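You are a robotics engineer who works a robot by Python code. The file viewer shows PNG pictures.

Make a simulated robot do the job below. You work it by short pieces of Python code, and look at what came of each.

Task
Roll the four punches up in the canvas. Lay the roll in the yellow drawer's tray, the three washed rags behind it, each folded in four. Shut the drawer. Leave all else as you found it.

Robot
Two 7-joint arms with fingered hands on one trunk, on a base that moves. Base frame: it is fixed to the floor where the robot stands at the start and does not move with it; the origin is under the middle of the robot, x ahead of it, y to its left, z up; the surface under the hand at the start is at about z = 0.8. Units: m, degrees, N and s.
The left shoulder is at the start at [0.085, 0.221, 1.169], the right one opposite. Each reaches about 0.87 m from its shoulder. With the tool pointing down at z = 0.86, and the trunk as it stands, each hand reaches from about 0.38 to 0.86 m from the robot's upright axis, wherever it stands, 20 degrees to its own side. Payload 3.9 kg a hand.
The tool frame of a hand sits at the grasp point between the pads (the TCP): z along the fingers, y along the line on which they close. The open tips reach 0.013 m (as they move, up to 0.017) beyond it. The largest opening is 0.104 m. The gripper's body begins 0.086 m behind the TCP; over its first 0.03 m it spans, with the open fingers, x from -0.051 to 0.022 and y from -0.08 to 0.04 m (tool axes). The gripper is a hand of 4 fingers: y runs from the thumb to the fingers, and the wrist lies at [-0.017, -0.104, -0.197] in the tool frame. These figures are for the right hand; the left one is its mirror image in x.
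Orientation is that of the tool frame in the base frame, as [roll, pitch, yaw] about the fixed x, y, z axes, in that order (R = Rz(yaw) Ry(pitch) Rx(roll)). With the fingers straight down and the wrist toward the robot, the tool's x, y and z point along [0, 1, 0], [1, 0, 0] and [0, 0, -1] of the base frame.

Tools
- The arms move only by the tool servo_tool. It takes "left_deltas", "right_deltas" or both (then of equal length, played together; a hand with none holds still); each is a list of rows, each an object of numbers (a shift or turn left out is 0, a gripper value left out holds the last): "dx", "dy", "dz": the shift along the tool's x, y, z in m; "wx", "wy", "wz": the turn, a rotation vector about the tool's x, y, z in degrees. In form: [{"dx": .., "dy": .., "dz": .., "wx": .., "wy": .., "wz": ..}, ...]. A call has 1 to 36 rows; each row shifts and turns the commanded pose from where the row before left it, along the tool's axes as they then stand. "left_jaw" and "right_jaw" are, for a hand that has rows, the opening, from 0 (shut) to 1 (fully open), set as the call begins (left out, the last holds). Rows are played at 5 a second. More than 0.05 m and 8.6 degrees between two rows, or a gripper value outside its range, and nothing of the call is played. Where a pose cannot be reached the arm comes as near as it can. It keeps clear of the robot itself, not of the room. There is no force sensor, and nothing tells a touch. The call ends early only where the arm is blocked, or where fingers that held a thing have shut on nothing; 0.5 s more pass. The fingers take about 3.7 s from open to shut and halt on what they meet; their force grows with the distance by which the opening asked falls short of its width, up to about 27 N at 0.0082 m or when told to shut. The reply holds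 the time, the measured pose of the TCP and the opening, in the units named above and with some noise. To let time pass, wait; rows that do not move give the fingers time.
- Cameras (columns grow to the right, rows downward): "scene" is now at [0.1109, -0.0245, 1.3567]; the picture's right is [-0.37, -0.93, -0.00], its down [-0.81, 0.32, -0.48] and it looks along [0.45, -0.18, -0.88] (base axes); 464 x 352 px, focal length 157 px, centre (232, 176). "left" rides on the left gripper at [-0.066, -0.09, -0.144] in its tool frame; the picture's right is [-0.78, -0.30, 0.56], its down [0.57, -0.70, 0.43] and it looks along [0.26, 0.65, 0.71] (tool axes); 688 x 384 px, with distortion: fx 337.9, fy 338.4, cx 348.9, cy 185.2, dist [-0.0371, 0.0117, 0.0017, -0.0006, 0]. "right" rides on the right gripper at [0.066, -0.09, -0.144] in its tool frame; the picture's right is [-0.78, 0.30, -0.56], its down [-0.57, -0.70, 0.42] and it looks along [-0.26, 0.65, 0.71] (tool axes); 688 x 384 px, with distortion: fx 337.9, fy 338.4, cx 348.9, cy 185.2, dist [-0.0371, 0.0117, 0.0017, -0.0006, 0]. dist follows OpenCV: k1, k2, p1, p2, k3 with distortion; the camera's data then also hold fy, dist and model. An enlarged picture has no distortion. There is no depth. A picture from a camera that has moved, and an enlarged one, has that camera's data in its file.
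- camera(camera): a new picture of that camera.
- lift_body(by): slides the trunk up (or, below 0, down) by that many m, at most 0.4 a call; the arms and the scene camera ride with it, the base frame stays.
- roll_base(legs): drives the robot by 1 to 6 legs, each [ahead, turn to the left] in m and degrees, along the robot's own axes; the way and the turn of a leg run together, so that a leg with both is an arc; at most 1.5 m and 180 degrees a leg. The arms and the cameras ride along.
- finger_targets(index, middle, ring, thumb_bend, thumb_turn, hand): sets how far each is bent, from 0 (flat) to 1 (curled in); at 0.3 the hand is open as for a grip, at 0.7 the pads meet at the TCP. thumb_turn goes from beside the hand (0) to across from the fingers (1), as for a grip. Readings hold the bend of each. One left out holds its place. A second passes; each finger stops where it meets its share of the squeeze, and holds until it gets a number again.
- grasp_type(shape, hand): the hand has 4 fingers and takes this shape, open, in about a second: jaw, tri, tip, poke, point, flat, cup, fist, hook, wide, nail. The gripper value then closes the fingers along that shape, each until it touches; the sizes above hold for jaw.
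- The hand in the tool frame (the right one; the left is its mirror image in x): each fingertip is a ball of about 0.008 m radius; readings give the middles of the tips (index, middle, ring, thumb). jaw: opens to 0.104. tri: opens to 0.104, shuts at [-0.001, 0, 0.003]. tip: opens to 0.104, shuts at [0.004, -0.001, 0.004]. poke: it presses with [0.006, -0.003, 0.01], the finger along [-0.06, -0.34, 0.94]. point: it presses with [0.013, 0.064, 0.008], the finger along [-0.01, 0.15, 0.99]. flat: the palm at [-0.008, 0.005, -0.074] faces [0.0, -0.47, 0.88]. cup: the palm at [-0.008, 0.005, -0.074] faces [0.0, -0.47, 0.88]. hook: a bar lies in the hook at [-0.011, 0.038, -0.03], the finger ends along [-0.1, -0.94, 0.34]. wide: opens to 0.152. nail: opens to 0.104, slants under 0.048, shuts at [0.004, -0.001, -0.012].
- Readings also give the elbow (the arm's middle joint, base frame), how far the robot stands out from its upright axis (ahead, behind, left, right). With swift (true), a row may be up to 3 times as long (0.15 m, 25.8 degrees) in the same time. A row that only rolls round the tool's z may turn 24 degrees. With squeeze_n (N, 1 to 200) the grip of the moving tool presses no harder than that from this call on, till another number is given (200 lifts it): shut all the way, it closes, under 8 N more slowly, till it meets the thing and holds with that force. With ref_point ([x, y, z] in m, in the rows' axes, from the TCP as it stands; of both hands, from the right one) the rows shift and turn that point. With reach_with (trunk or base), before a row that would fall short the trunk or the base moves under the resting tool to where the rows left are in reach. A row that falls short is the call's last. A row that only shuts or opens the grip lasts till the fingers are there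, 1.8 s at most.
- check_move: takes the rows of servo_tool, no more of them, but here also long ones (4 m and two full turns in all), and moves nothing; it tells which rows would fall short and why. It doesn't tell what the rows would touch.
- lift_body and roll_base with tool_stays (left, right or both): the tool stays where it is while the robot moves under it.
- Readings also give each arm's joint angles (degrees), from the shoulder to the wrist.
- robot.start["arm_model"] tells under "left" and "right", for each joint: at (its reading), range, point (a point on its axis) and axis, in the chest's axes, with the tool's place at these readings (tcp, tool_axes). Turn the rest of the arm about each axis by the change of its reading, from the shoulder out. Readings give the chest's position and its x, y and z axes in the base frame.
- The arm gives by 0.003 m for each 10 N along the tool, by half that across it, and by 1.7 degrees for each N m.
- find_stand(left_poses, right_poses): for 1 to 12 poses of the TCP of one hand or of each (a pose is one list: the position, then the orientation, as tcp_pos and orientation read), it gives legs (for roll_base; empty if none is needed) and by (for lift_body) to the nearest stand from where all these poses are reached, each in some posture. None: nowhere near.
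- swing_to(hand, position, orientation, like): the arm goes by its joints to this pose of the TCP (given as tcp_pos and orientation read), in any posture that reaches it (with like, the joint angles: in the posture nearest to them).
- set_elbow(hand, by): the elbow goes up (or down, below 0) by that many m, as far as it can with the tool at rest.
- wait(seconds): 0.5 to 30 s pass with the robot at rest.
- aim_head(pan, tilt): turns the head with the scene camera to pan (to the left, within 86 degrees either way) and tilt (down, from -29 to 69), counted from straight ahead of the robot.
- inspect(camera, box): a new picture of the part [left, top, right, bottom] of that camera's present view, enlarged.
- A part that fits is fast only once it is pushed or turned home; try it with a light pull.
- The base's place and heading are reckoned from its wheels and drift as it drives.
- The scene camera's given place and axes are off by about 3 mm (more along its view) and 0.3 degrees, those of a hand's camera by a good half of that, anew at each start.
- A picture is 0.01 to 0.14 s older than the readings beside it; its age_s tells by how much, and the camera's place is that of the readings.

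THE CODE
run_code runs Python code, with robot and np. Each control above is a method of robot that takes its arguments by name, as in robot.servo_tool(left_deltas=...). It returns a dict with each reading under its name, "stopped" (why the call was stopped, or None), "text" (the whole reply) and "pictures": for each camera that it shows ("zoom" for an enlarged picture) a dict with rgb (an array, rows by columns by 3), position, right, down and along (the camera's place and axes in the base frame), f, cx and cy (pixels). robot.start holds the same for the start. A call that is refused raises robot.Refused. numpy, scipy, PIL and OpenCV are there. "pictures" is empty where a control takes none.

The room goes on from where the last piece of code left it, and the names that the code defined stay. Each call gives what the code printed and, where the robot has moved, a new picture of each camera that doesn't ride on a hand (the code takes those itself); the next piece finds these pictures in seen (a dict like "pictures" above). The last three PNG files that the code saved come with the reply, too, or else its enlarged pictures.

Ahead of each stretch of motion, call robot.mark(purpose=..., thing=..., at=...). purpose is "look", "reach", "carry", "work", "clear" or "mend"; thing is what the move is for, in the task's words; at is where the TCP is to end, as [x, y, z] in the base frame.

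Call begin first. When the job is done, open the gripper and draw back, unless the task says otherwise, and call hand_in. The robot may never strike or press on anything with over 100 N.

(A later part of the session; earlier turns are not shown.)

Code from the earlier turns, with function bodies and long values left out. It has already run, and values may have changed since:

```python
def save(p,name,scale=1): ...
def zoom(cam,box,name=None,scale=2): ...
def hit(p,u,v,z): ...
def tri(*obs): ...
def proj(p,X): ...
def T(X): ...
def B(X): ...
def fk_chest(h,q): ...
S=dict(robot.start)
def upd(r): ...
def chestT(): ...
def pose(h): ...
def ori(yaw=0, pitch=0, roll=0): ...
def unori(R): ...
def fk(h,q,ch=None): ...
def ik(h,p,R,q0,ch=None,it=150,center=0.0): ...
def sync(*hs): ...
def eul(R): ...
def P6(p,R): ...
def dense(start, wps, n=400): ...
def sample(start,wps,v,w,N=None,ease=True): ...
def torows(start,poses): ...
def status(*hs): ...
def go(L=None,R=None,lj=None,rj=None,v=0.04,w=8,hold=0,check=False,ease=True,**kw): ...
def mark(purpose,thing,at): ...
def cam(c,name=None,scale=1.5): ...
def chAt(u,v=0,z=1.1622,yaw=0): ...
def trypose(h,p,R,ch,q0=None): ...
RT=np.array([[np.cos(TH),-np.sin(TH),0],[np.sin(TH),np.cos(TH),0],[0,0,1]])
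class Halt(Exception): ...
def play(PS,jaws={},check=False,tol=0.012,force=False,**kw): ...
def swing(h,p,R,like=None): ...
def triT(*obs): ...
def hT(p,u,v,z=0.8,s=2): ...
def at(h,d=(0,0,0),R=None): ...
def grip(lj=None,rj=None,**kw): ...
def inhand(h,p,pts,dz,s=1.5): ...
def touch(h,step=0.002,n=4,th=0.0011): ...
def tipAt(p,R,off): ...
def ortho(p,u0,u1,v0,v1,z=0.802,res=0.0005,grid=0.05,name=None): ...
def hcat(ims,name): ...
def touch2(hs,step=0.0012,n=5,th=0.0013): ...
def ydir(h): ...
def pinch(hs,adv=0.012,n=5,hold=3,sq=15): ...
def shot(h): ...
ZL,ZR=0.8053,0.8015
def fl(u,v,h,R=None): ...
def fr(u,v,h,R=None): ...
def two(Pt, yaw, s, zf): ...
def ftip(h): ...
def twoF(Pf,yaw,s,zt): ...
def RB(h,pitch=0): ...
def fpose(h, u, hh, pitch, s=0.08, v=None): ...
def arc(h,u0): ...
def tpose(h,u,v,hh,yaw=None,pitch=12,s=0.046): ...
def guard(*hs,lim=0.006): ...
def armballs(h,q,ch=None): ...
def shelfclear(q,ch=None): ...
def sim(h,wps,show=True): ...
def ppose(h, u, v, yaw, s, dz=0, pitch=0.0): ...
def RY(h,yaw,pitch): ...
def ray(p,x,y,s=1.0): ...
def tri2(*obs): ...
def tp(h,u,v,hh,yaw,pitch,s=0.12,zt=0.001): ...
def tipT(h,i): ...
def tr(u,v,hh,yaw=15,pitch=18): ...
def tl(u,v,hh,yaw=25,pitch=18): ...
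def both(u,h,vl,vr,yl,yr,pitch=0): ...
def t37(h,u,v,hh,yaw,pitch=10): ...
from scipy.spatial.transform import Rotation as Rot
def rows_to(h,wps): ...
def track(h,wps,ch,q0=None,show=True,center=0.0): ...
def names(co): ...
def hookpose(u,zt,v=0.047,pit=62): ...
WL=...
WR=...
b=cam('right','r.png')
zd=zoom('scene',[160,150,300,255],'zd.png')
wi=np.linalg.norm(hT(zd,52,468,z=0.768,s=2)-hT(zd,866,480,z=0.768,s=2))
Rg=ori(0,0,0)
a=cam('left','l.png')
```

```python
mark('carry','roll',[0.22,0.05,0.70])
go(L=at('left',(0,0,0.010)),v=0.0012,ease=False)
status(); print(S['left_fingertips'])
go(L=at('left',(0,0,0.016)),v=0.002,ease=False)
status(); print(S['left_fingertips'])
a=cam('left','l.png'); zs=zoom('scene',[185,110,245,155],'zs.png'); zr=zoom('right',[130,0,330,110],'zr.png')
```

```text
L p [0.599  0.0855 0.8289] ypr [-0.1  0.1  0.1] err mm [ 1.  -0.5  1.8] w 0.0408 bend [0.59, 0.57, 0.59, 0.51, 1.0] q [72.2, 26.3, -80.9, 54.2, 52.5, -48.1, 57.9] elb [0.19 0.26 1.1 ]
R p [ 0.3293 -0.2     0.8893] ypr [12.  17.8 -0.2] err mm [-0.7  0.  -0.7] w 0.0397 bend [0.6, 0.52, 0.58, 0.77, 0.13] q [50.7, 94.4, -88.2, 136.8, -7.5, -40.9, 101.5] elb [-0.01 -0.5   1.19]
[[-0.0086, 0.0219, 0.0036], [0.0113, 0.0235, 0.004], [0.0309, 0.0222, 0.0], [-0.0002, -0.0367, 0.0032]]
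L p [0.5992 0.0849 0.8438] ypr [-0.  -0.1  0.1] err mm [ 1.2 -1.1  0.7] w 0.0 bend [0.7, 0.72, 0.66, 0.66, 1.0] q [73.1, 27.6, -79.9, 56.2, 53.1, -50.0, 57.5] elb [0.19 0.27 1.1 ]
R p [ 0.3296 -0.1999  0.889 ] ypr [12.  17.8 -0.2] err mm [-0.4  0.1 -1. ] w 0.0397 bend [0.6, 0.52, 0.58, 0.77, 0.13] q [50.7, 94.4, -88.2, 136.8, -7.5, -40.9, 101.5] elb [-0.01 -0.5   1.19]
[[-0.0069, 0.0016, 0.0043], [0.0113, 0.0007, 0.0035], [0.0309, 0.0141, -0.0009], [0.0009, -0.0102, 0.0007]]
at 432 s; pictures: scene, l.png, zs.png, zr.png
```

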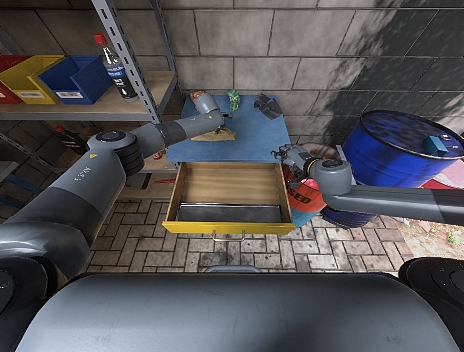

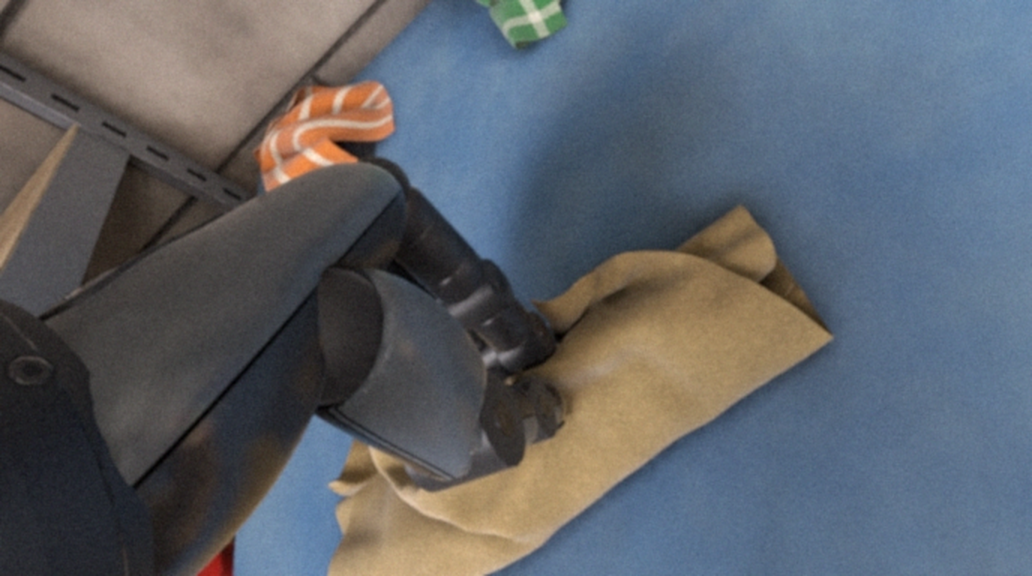

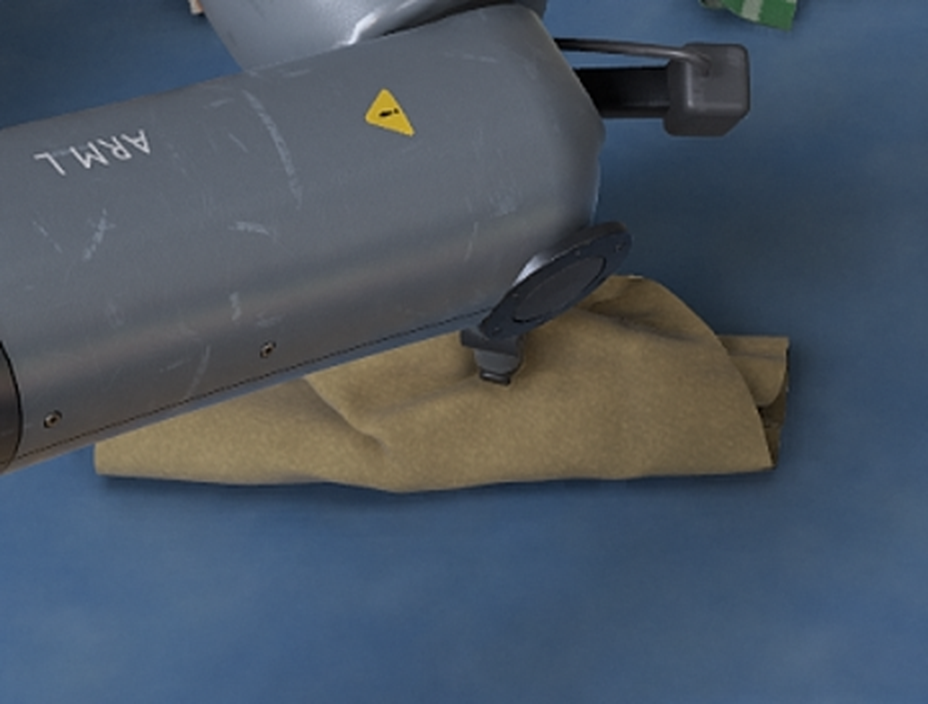

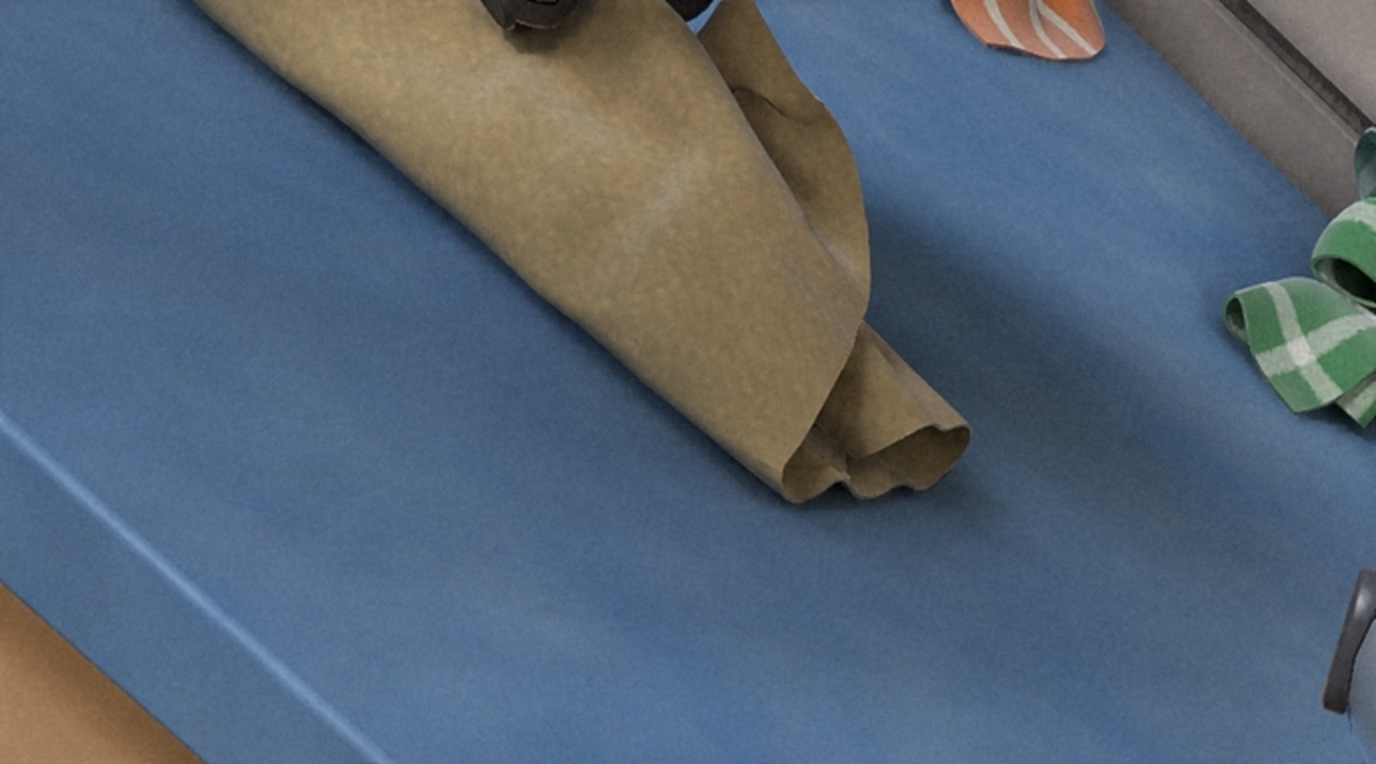

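```python
for ub,cz in [(-0.1745,1.16),(-0.12,1.16)]:
    ch=chAt(ub,0,cz); print('stand',ub,cz)
    for yw in (0,10):
        track('right',[([0.55,0.04,0.88],ori(yw,0,0)),([0.595,0.095,0.815],ori(yw,0,0)),([0.40,0.06,0.88],ori(yw,0,0)),([0.21,0.03,0.71],ori(yw,-3,0))],ch,center=0.01)
    track('left',[([0.592,0.197,0.818],ori(0,0,0)),([0.592,0.197,0.865],ori(0,0,0)),([0.40,0.17,0.92],ori(0,0,0)),([0.21,0.135,0.74],ori(0,0,0))],ch,center=0.01)
go(R=[(np.array([0.55,-0.12,0.88]),ori(8,0,0))],check=True)
print(robot.find_stand(right_poses=[P6([0.595,0.095,0.815],ori(5,0,0)),P6([0.21,0.03,0.71],ori(5,-3,0))],left_poses=[P6([0.592,0.197,0.818],ori(0,0,0))])['text'])
```

```text
stand -0.1745 1.16
r [0.55 0.04 0.88] err 0.000 q [ 73.  19. -72.  63.  41. -65.  67.] elb [ 0.19 -0.22  1.09] wr [0.45 0.02 1.08] 
r [0.6  0.1  0.82] err 0.026 q [  82.  -11. -115.   12.   91.  -41.   57.] elb [ 0.15 -0.08  1.09] wr [0.47 0.06 1.01] 
r [0.4  0.06 0.88] err 1.056 q [ -64.  -21. -145.    4.    9.  -61. -170.] elb [-0.33 -0.06  1.04] wr [-0.53  0.13  0.83] 
r [0.21 0.03 0.71] err 0.487 q [ 125.  -12. -145.  117.   32.  -39. -170.] elb [ 0.13 -0.03  1.26] wr [0.1  0.03 0.92] 
r [0.55 0.04 0.88] err 0.000 q [ 73.  21. -72.  65.  46. -59.  57.] elb [ 0.19 -0.24  1.1 ] wr [0.45 0.01 1.08] 
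r [0.6  0.1  0.82] err 0.023 q [  83.   -7. -109.   17.   91.  -37.   45.] elb [ 0.16 -0.09  1.1 ] wr [0.48 0.05 1.01] 
r [0.4  0.06 0.88] err 0.001 q [ 80.  37. -90. 105.  42. -67.  89.] elb [ 0.19 -0.3   1.15] wr [0.3  0.03 1.08] 
r [0.21 0.03 0.71] err 0.000 q [ 39.  35. -91. 116.   2. -78.  93.] elb [ 0.09 -0.34  0.97] wr [ 0.12 -0.    0.91] 
l [0.59 0.2  0.82] err 0.000 q [ 62.  40. -71.  63.  50. -47.  49.] elb [0.16 0.34 1.08] wr [0.49 0.21 1.01] clr 0.093
l [0.59 0.2  0.86] err 0.000 q [ 64.  43. -67.  68.  51. -53.  47.] elb [0.16 0.35 1.1 ] wr [0.49 0.21 1.06] clr 0.093
l [0.4  0.17 0.92] err 0.000 q [ 48.  68. -58. 124.  41. -71.  71.] elb [0.07 0.46 1.11] wr [0.3  0.19 1.12] clr 0.103
l [0.21 0.14 0.74] err 0.000 q [ 11.  60. -68. 132.  -8. -71.  85.] elb [-0.05  0.46  1.  ] wr [0.11 0.15 0.94] clr 0.258
stand -0.12 1.16
r [0.55 0.04 0.88] err 0.000 q [ 69.  26. -73.  81.  38. -72.  75.] elb [ 0.24 -0.26  1.09] wr [0.45 0.02 1.08] 
r [0.6  0.1  0.82] err 0.000 q [ 72.   4. -76.  45.  39. -58.  70.] elb [ 0.23 -0.15  1.07] wr [0.49 0.08 1.01] 
r [0.4  0.06 0.88] err 0.000 q [ 57.  29. -72. 111.  26. -92.  88.] elb [ 0.21 -0.29  1.04] wr [0.3  0.04 1.08] 
r [0.21 0.03 0.71] err 0.000 q [ 23.  29. -87. 117. -11. -90.  94.] elb [ 0.07 -0.33  0.92] wr [0.12 0.01 0.91] 
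r [0.55 0.04 0.88] err 0.000 q [ 69.  29. -73.  83.  41. -65.  66.] elb [ 0.24 -0.28  1.09] wr [0.45 0.01 1.08] 
r [0.6  0.1  0.82] err 0.000 q [ 71.   7. -76.  49.  42. -53.  60.] elb [ 0.24 -0.17  1.07] wr [0.5  0.06 1.01] 
r [0.4  0.06 0.88] err 0.000 q [ 57.  33. -71. 113.  27. -84.  79.] elb [ 0.21 -0.31  1.04] wr [0.3  0.03 1.08] 
r [0.21 0.03 0.71] err 0.000 q [ 23.  32. -86. 119. -10. -83.  85.] elb [ 0.07 -0.35  0.92] wr [ 0.12 -0.    0.91] 
l [0.59 0.2  0.82] err 0.000 q [ 57.  50. -71.  82.  43. -51.  59.] elb [0.19 0.39 1.08] wr [0.49 0.21 1.01] clr 0.093
l [0.59 0.2  0.86] err 0.000 q [ 59.  53. -67.  87.  46. -56.  57.] elb [0.19 0.39 1.1 ] wr [0.49 0.21 1.06] clr 0.093
l [0.4  0.17 0.92] err 0.000 q [ 44.  75. -58. 135.  38. -72.  76.] elb [0.1  0.48 1.12] wr [0.3  0.19 1.12] clr 0.103
l [0.21 0.14 0.74] err 0.001 q [  3.  62. -71. 137. -18. -72.  87.] elb [-0.03  0.46  1.  ] wr [0.11 0.15 0.94] clr 0.258
7 rows: ok
legs: [[0.0, 26.6], [0.1677, 0.0], [0.0, -26.6]]
by: 0.0
at 432 s; pictures: scene
```

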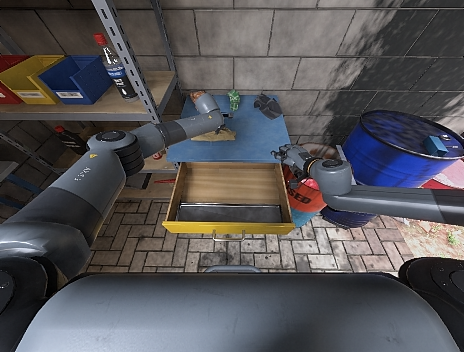

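```python
mark('mend','roll',[0.592,0.197,0.818])
go(L=at('left',(0.012,0,-0.001)),v=0.005)
go(L=at('left',(0.002,0,0.004)),lj=0.5,v=0.002,hold=2)
go(L=[(np.array([0.60,0.095,0.872]),ori(0,0,0)),(np.array([0.538,0.197,0.875]),ori(0,0,0))],lj=0.85,v=0.025)
r=robot.grasp_type(shape='jaw',hand='right'); upd(r)
r=robot.roll_base(legs=[[0.055,0]]); upd(r); print(r['stopped'],S['robot x, y, heading']); sync(); print(chestT()[0])
status()
a=cam('left','l.png'); zs=zoom('scene',[175,120,255,180],'zs.png'); zr=zoom('right',[100,0,300,110],'zr.png')
```

```text
None [-0.1128, 0.0452, -22.5]
[-0.1187 -0.0011  1.1593]
L p [0.595  0.1971 0.8758] ypr [-0.  -0.1  0.1] err mm [0. 0. 0.] w 0.0888 bend [0.36, 0.36, 0.36, 0.36, 0.98] q [67.2, 54.9, -77.3, 87.0, 51.4, -52.0, 60.3] elb [0.2  0.4  1.13]
R p [ 0.3859 -0.1988  0.8895] ypr [12.  17.8 -0.2] err mm [0. 0. 0.] w 0.0988 bend [0.32, 0.3, 0.3, 0.15, 0.98] q [50.7, 94.3, -88.2, 136.7, -7.6, -40.9, 101.6] elb [ 0.05 -0.5   1.19]
at 440 s; pictures: scene, l.png, zs.png, zr.png
```

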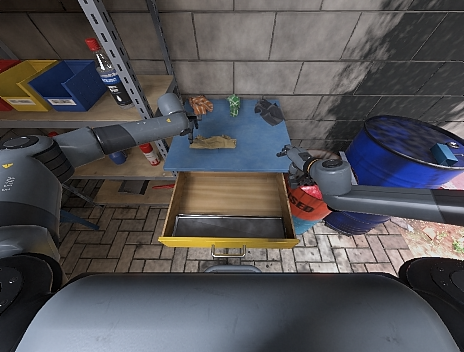

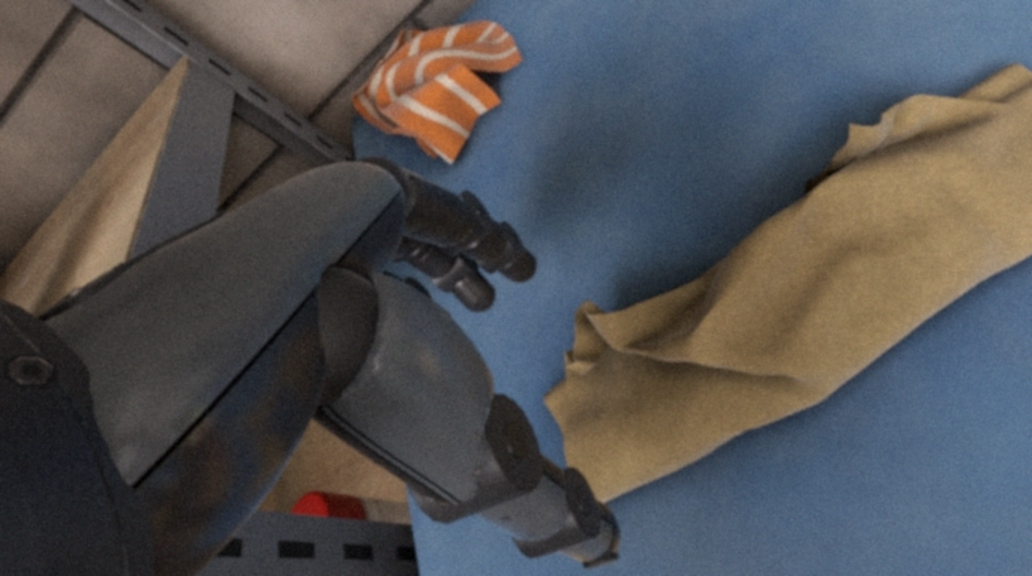

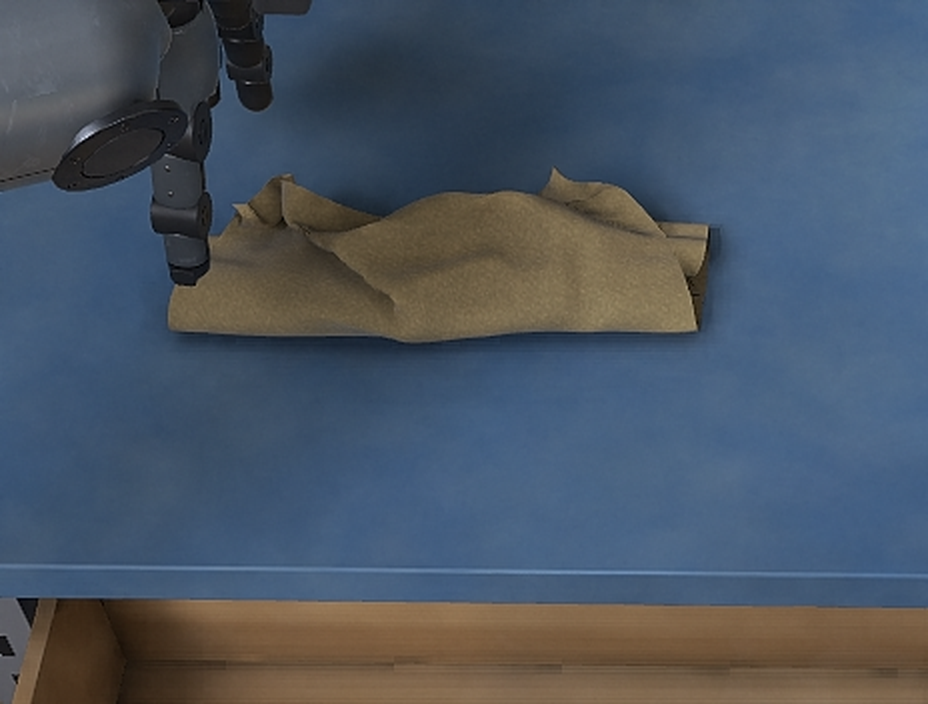

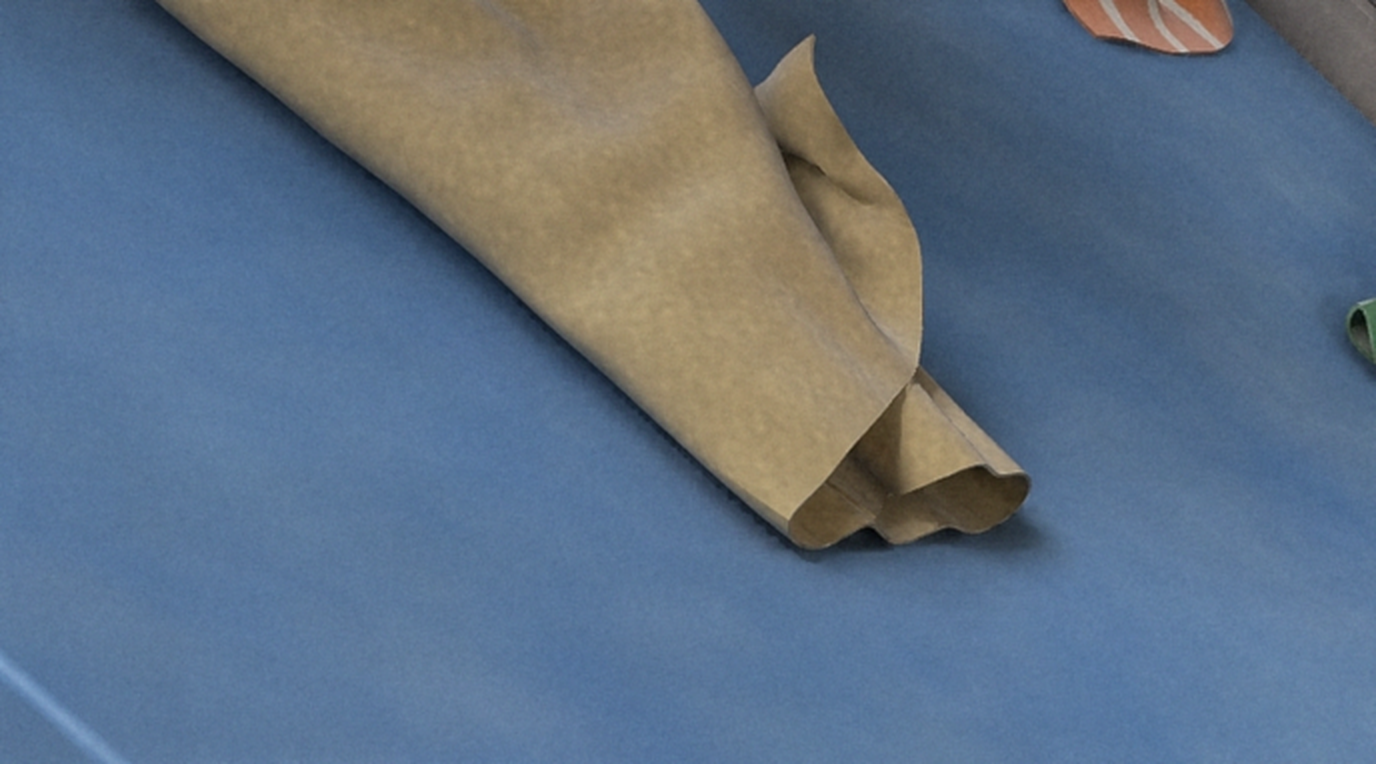

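```python
for pt in [(610,500),(545,400),(565,465),(740,432),(820,403),(1030,258),(700,282),(800,200)]: print(pt,np.round(hT(a,*pt,z=ZL+0.008,s=1.5),4))
for pt in [(170,330),(697,330),(710,226),(400,341),(470,192)]: print('s',pt,np.round(hT(zs,*pt,z=0.81,s=2),4))
print([np.round(hT(zs,*pt,z=0.802,s=2),4) for pt in [(10,566),(900,575)]])
Rg=ori(0,0,0)
mark('reach','roll',[0.592,0.198,0.818])
go(L=[(np.array([0.592,0.198,0.84]),Rg),(np.array([0.592,0.198,0.8195]),Rg)],lj=0.8,v=0.014)
touch2(['left'],step=0.0012,n=5,th=0.0010)
a=cam('left','l0.png')
go(L=at('left'),lj=0.0,squeeze_n=25,hold=14)
status(); print(S['left_fingertips'])
a=cam('left','l.png'); zs=zoom('scene',[175,120,245,170],'zs.png')
```

```text
(610, 500) [0.5635 0.2108 0.8133]
(545, 400) [0.6183 0.2222 0.8133]
(565, 465) [0.5857 0.2243 0.8133]
(740, 432) [0.5619 0.1516 0.8133]
(820, 403) [0.5571 0.1221 0.8133]
(1030, 258) [0.5642 0.0412 0.8133]
(700, 282) [0.6253 0.131  0.8133]
(800, 200) [0.6315 0.0771 0.8133]
s (170, 330) [0.555  0.2151 0.81  ]
s (697, 330) [ 0.5579 -0.0078  0.81  ]
s (710, 226) [ 0.6223 -0.0134  0.81  ]
s (400, 341) [0.5498 0.1172 0.81  ]
s (470, 192) [0.6433 0.0946 0.81  ]
[array([0.4344, 0.2588, 0.802 ]), array([ 0.4344, -0.0867,  0.802 ])]
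left touch z 0.8172 cmd 0.8159
L p [0.5927 0.1974 0.8184] ypr [-0.1  0.1  0.1] err mm [ 0.7 -0.6  2.5] w 0.0 bend [0.7, 0.7, 0.72, 0.7, 1.0] q [62.3, 51.1, -78.4, 82.5, 45.5, -47.4, 62.7] elb [0.19 0.39 1.1 ]
R p [ 0.3859 -0.1993  0.8894] ypr [12.  17.8 -0.2] err mm [-0.  -0.4 -0.1] w 0.0991 bend [0.31, 0.3, 0.3, 0.15, 0.98] q [50.7, 94.3, -88.2, 136.7, -7.6, -40.9, 101.6] elb [ 0.05 -0.5   1.19]
[[-0.0067, 0.0042, 0.0046], [0.0112, 0.0043, 0.0046], [0.0286, 0.0003, 0.0001], [0.0019, -0.0113, 0.0037]]
at 450 s; pictures: scene, l0.png, l.png, zs.png
```

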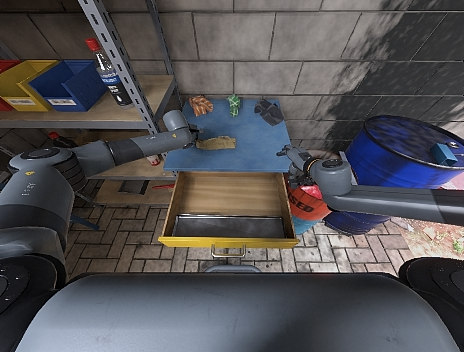

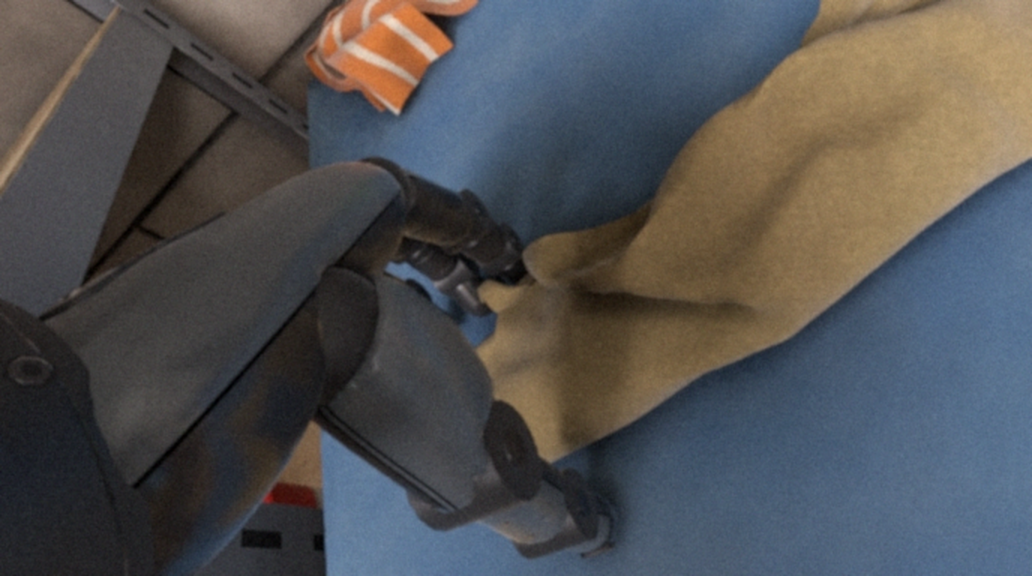

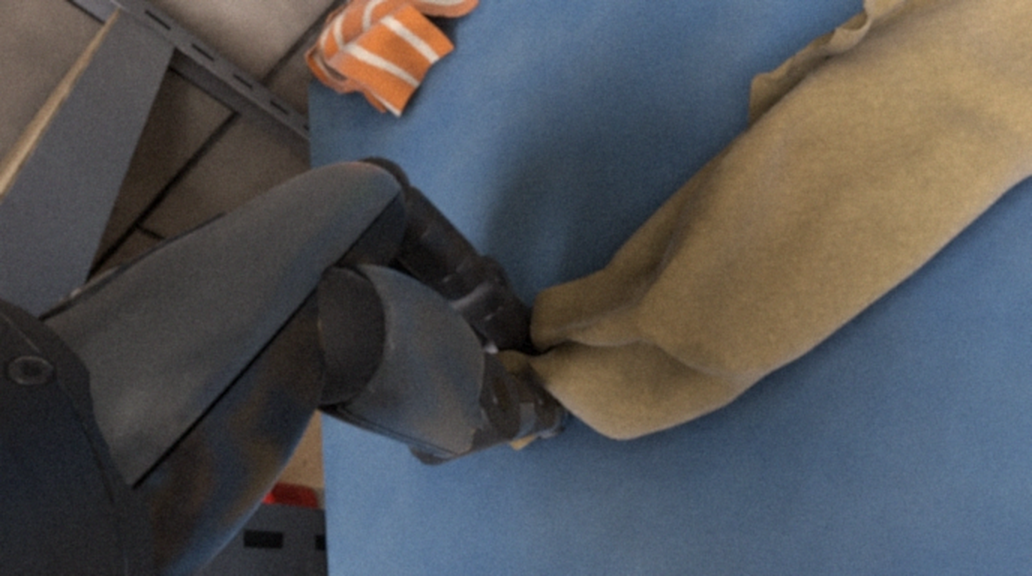

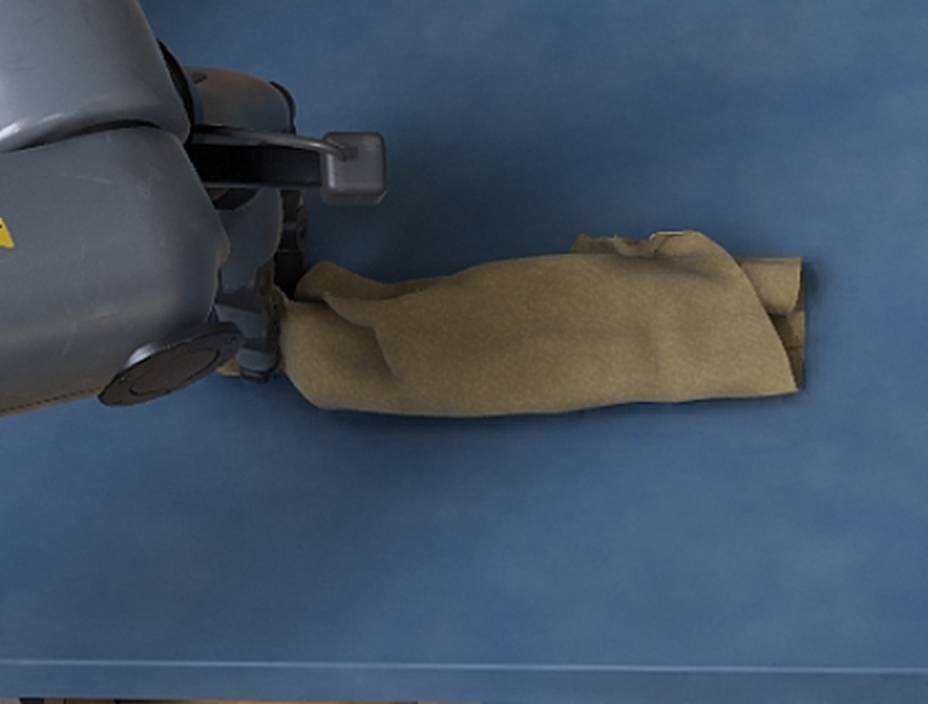

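```python
def RX(a_): return Rot.from_euler('x',a_,degrees=True).as_matrix()
WL=[(np.array([0.592,0.197,0.830]),RX(-4)@ori(-4,0,0)),(np.array([0.592,0.195,0.845]),RX(-10)@ori(-12,0,0)),(np.array([0.592,0.192,0.860]),RX(-16)@ori(-22,0,0))]
sim('left',WL)
mark('carry','roll',WL[-1][0])
go(L=WL,v=0.004,w=2.5)
status(); print(S['left_fingertips'])
zr=zoom('right',[100,0,300,110],'zr0.png')
WR=[(np.array([0.52,-0.05,0.89]),ori(10,8,0)),(np.array([0.59,0.075,0.878]),ori(8,0,0))]
mark('reach','roll',[0.592,0.09,0.814])
go(R=WR,rj=0.9,v=0.035)
status()
a=cam('left','l.png'); b=cam('right','r.png')
```

```text
left min shelf clearance 0.025 max err 0.000 q [ 63.  58. -72.  81.  88. -31.  15.] elb [0.18 0.41 1.12] wr [0.5  0.3  1.03]
L p [0.5928 0.1912 0.859 ] ypr [-21.3   5.9 -14.9] err mm [ 0.8 -0.8 -1. ] w 0.0 bend [0.7, 0.7, 0.72, 0.7, 1.0] q [62.5, 57.9, -71.6, 81.1, 88.3, -31.2, 14.9] elb [0.18 0.41 1.12]
R p [ 0.3866 -0.1988  0.889 ] ypr [12.  17.7 -0.2] err mm [ 0.7 -0.  -0.5] w 0.0991 bend [0.31, 0.3, 0.3, 0.15, 0.98] q [50.7, 94.3, -88.2, 136.6, -7.7, -40.9, 101.6] elb [ 0.05 -0.5   1.19]
[[-0.0065, 0.0033, 0.0041], [0.011, 0.0041, 0.0057], [0.0286, 0.0003, 0.0001], [0.0028, -0.0103, 0.0035]]
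L p [0.5926 0.1919 0.8594] ypr [-21.2   5.8 -14.9] err mm [ 0.6 -0.1 -0.6] w 0.0 bend [0.7, 0.7, 0.72, 0.7, 1.0] q [62.4, 58.0, -71.6, 81.2, 88.2, -31.2, 15.0] elb [0.18 0.41 1.12]
R p [0.5895 0.0753 0.8772] ypr [ 8.2 -0.2  0.1] err mm [-0.5  0.3 -0.8] w 0.0956 bend [0.34, 0.34, 0.34, 0.13, 0.98] q [81.6, 21.4, -86.9, 67.3, 53.5, -56.0, 70.2] elb [ 0.26 -0.22  1.14]
at 456 s; pictures: scene, zr0.png, l.png, r.png
```

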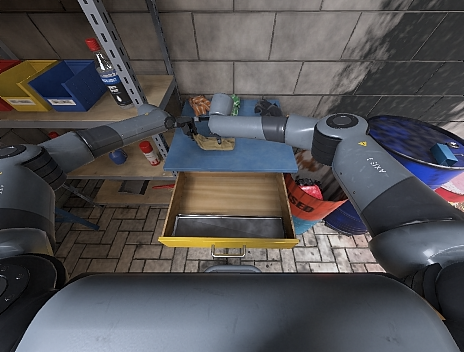

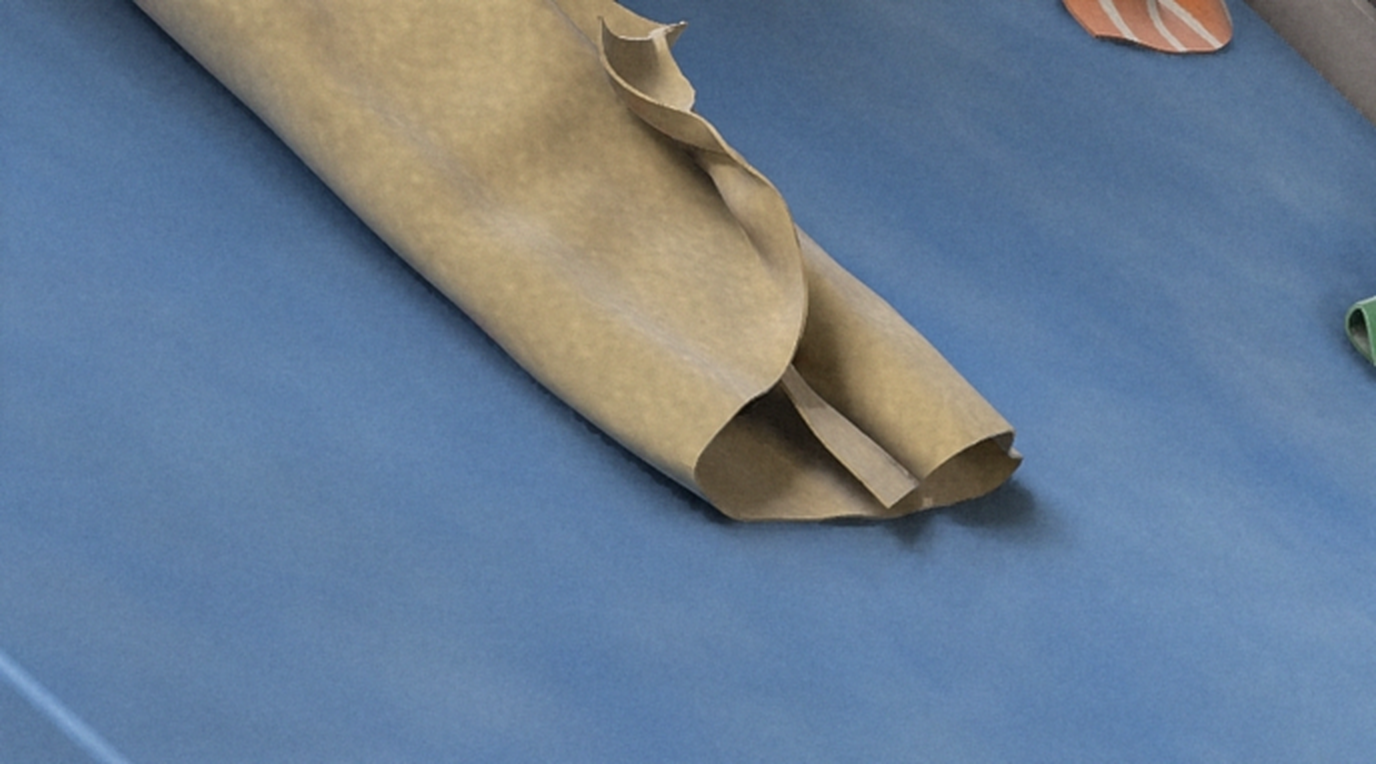

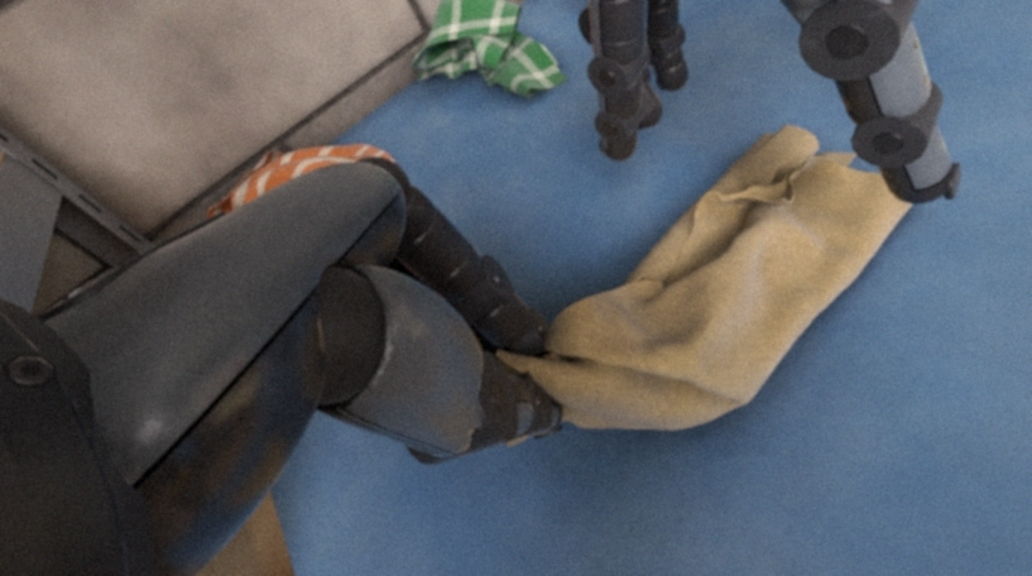

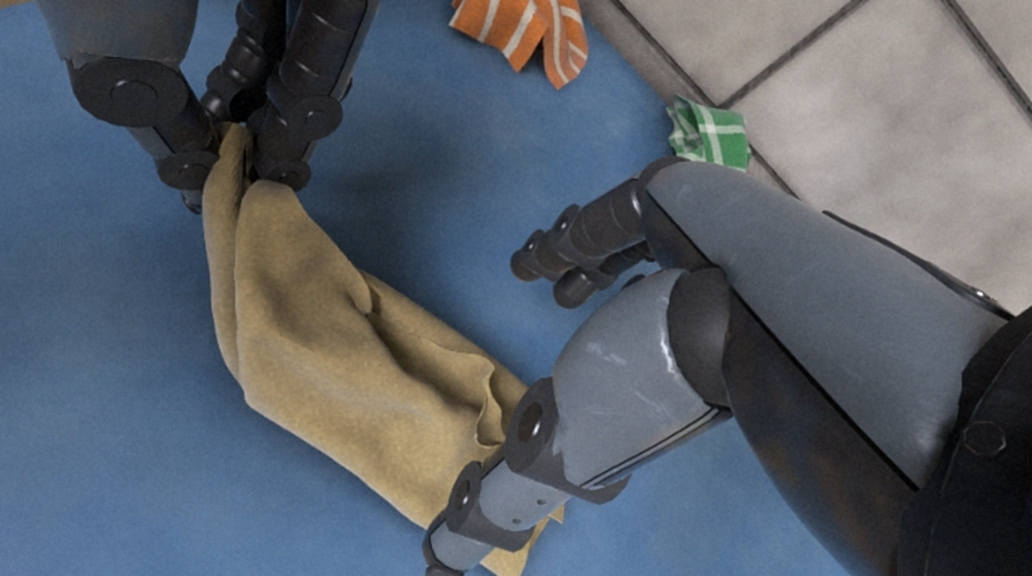

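```python
print('kink',tri2((a,750,400,1.5),(b,247,402,1.5)))
print('front notch',tri2((a,630,281,1.5),(b,360,270,1.5)))
zs=zoom('scene',[185,115,245,160],'zs.png'); zr=zoom('right',[110,90,400,384],'zr.png'); zl=zoom('left',[340,70,620,300],'zl.png')
```

```text
kink (array([0.5439, 0.1395, 0.8271]), np.float64(0.3))
front notch (array([0.5904, 0.1415, 0.8636]), np.float64(0.3))
at 456 s; pictures: zs.png, zr.png, zl.png
```

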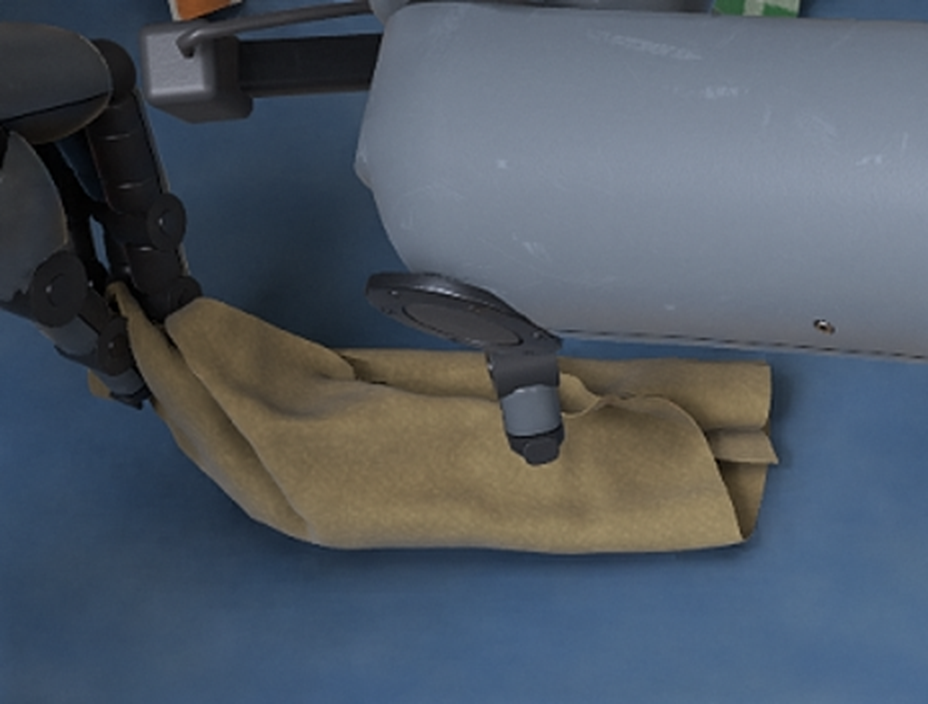

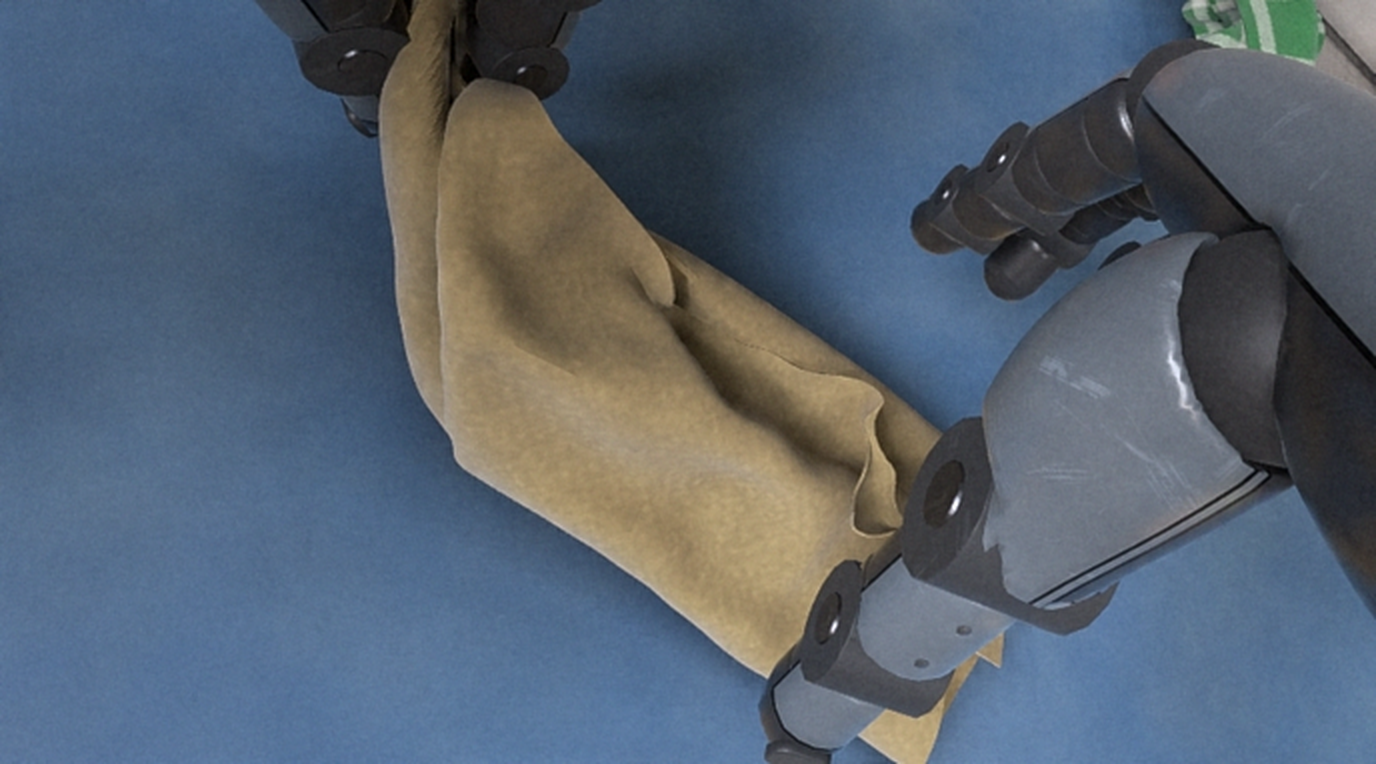

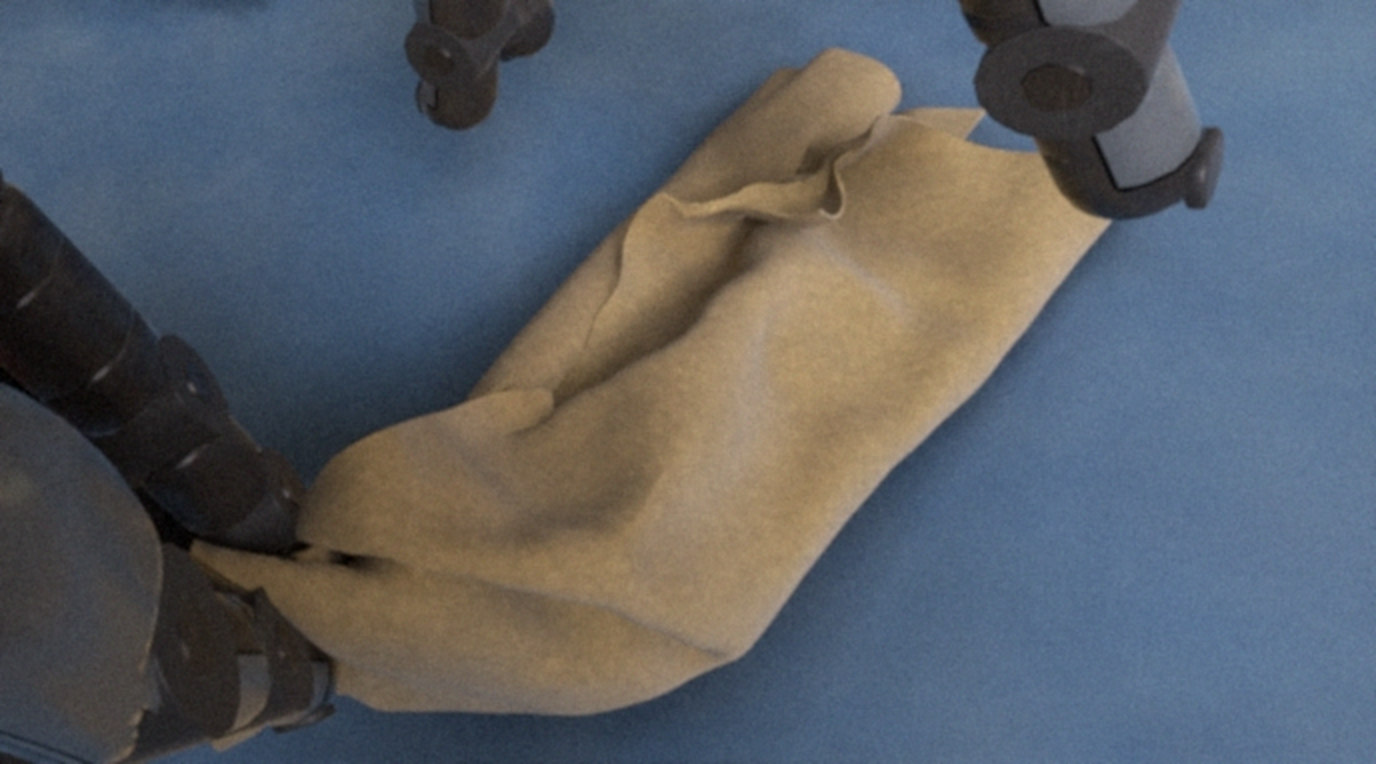

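```python
def silplane(p,p1,p2,s):
    c,d1=ray(p,*p1,s); _,d2=ray(p,*p2,s); n=np.cross(d1,d2); n/=np.linalg.norm(n)
    return T(c),RT@n
def isect(pl1,pl2,v,rad=0.0):
    A=[];bb=[]
    for c,n in (pl1,pl2):
        n=n*np.sign(n[0]); A.append([n[0],n[2]]); bb.append(n@c-n[1]*v-rad)
    return np.round(np.linalg.solve(A,bb),4)
P1=silplane(zr,(680,250),(930,425),2); P2=silplane(zs,(360,350),(700,358),2); P3=silplane(zl,(480,385),(655,200),2)
for v_ in (0.03,0.06,0.09,0.12): print(v_,isect(P1,P2,v_,0.007),isect(P3,P2,v_,0.007))
```

```text
0.03 [0.2143 1.2478] [-0.1071  1.4379]
0.06 [0.2316 1.2571] [-0.0879  1.4462]
0.09 [0.249  1.2664] [-0.0688  1.4544]
0.12 [0.2663 1.2757] [-0.0497  1.4626]
at 456 s; pictures: none, as the robot has not moved
```

```python
def silplane(p,p1,p2,s):
    c,d1=ray(p,*p1,s); _,d2=ray(p,*p2,s); n=np.cross(d1,d2); n/=np.linalg.norm(n)
    return T(c),T(n)
P1=silplane(zr,(680,250),(930,425),2); P2=silplane(zs,(360,350),(700,358),2); P3=silplane(zl,(480,385),(655,200),2)
print(P1,P2,P3)
for v_ in (0.03,0.06,0.09,0.12): print(v_,isect(P1,P2,v_,0.007),isect(P3,P2,v_,0.007))
```

```text
(array([0.4924, 0.128 , 1.0217]), array([-0.8398, -0.0988, -0.5338])) (array([ 0.0045, -0.0001,  1.3616]), array([-0.6606,  0.0147, -0.7506])) (array([0.4839, 0.2051, 1.0052]), array([-0.8087, -0.0616, -0.585 ]))
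0.03 [0.6412 0.7926] [0.6445 0.7896]
0.06 [0.6323 0.801 ] [0.6371 0.7968]
0.09 [0.6235 0.8094] [0.6296 0.8039]
0.12 [0.6146 0.8177] [0.6222 0.8111]
at 456 s; pictures: none, as the robot has not moved
```

```python
Rg=ori(5,0,0)
go(R=[(np.array([0.587,0.092,0.845]),Rg),(np.array([0.587,0.094,0.817]),Rg)],v=0.012)
touch2(['right'],step=0.0012,n=6,th=0.0008)
status()
b=cam('right','r0.png')
go(R=at('right'),rj=0.0,squeeze_n=25,hold=16)
status(); print(S['right_fingertips'],S['left_fingertips'])
a=cam('left','l.png'); b=cam('right','r.png')
```

```text
right touch z 0.8137 cmd 0.8122
L p [0.5921 0.1917 0.8597] ypr [-21.3   5.9 -14.9] err mm [ 0.1 -0.3 -0.3] w 0.0 bend [0.7, 0.7, 0.72, 0.7, 1.0] q [62.5, 58.0, -71.6, 81.2, 88.3, -31.3, 15.0] elb [0.18 0.41 1.12]
R p [0.5876 0.0945 0.8137] ypr [ 5.1  0.3 -0. ] err mm [0.6 0.5 1.5] w 0.0953 bend [0.34, 0.34, 0.34, 0.13, 0.98] q [77.9, 12.1, -91.1, 55.9, 49.5, -52.0, 75.4] elb [ 0.25 -0.18  1.1 ]
L p [0.5917 0.1917 0.8598] ypr [-21.4   5.9 -14.9] err mm [-0.3 -0.3 -0.2] w 0.0 bend [0.7, 0.7, 0.72, 0.7, 1.0] q [62.5, 58.1, -71.6, 81.3, 88.3, -31.3, 15.0] elb [0.18 0.41 1.12]
R p [0.5867 0.0946 0.8147] ypr [ 4.9 -0.3 -0.1] err mm [-0.3  0.6  2.5] w 0.0397 bend [0.7, 0.71, 0.72, 0.3, 0.98] q [78.0, 12.0, -90.8, 55.7, 50.4, -52.4, 74.8] elb [ 0.25 -0.18  1.1 ]
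[[0.0066, 0.0047, 0.0049], [-0.0109, 0.0024, 0.0042], [-0.029, 0.0008, 0.0001], [0.0005, -0.054, 0.0033]] [[-0.0065, 0.0033, 0.0041], [0.011, 0.0041, 0.0057], [0.0286, 0.0003, 0.0001], [0.0028, -0.0103, 0.0035]]
at 468 s; pictures: scene, r0.png, l.png, r.png
```

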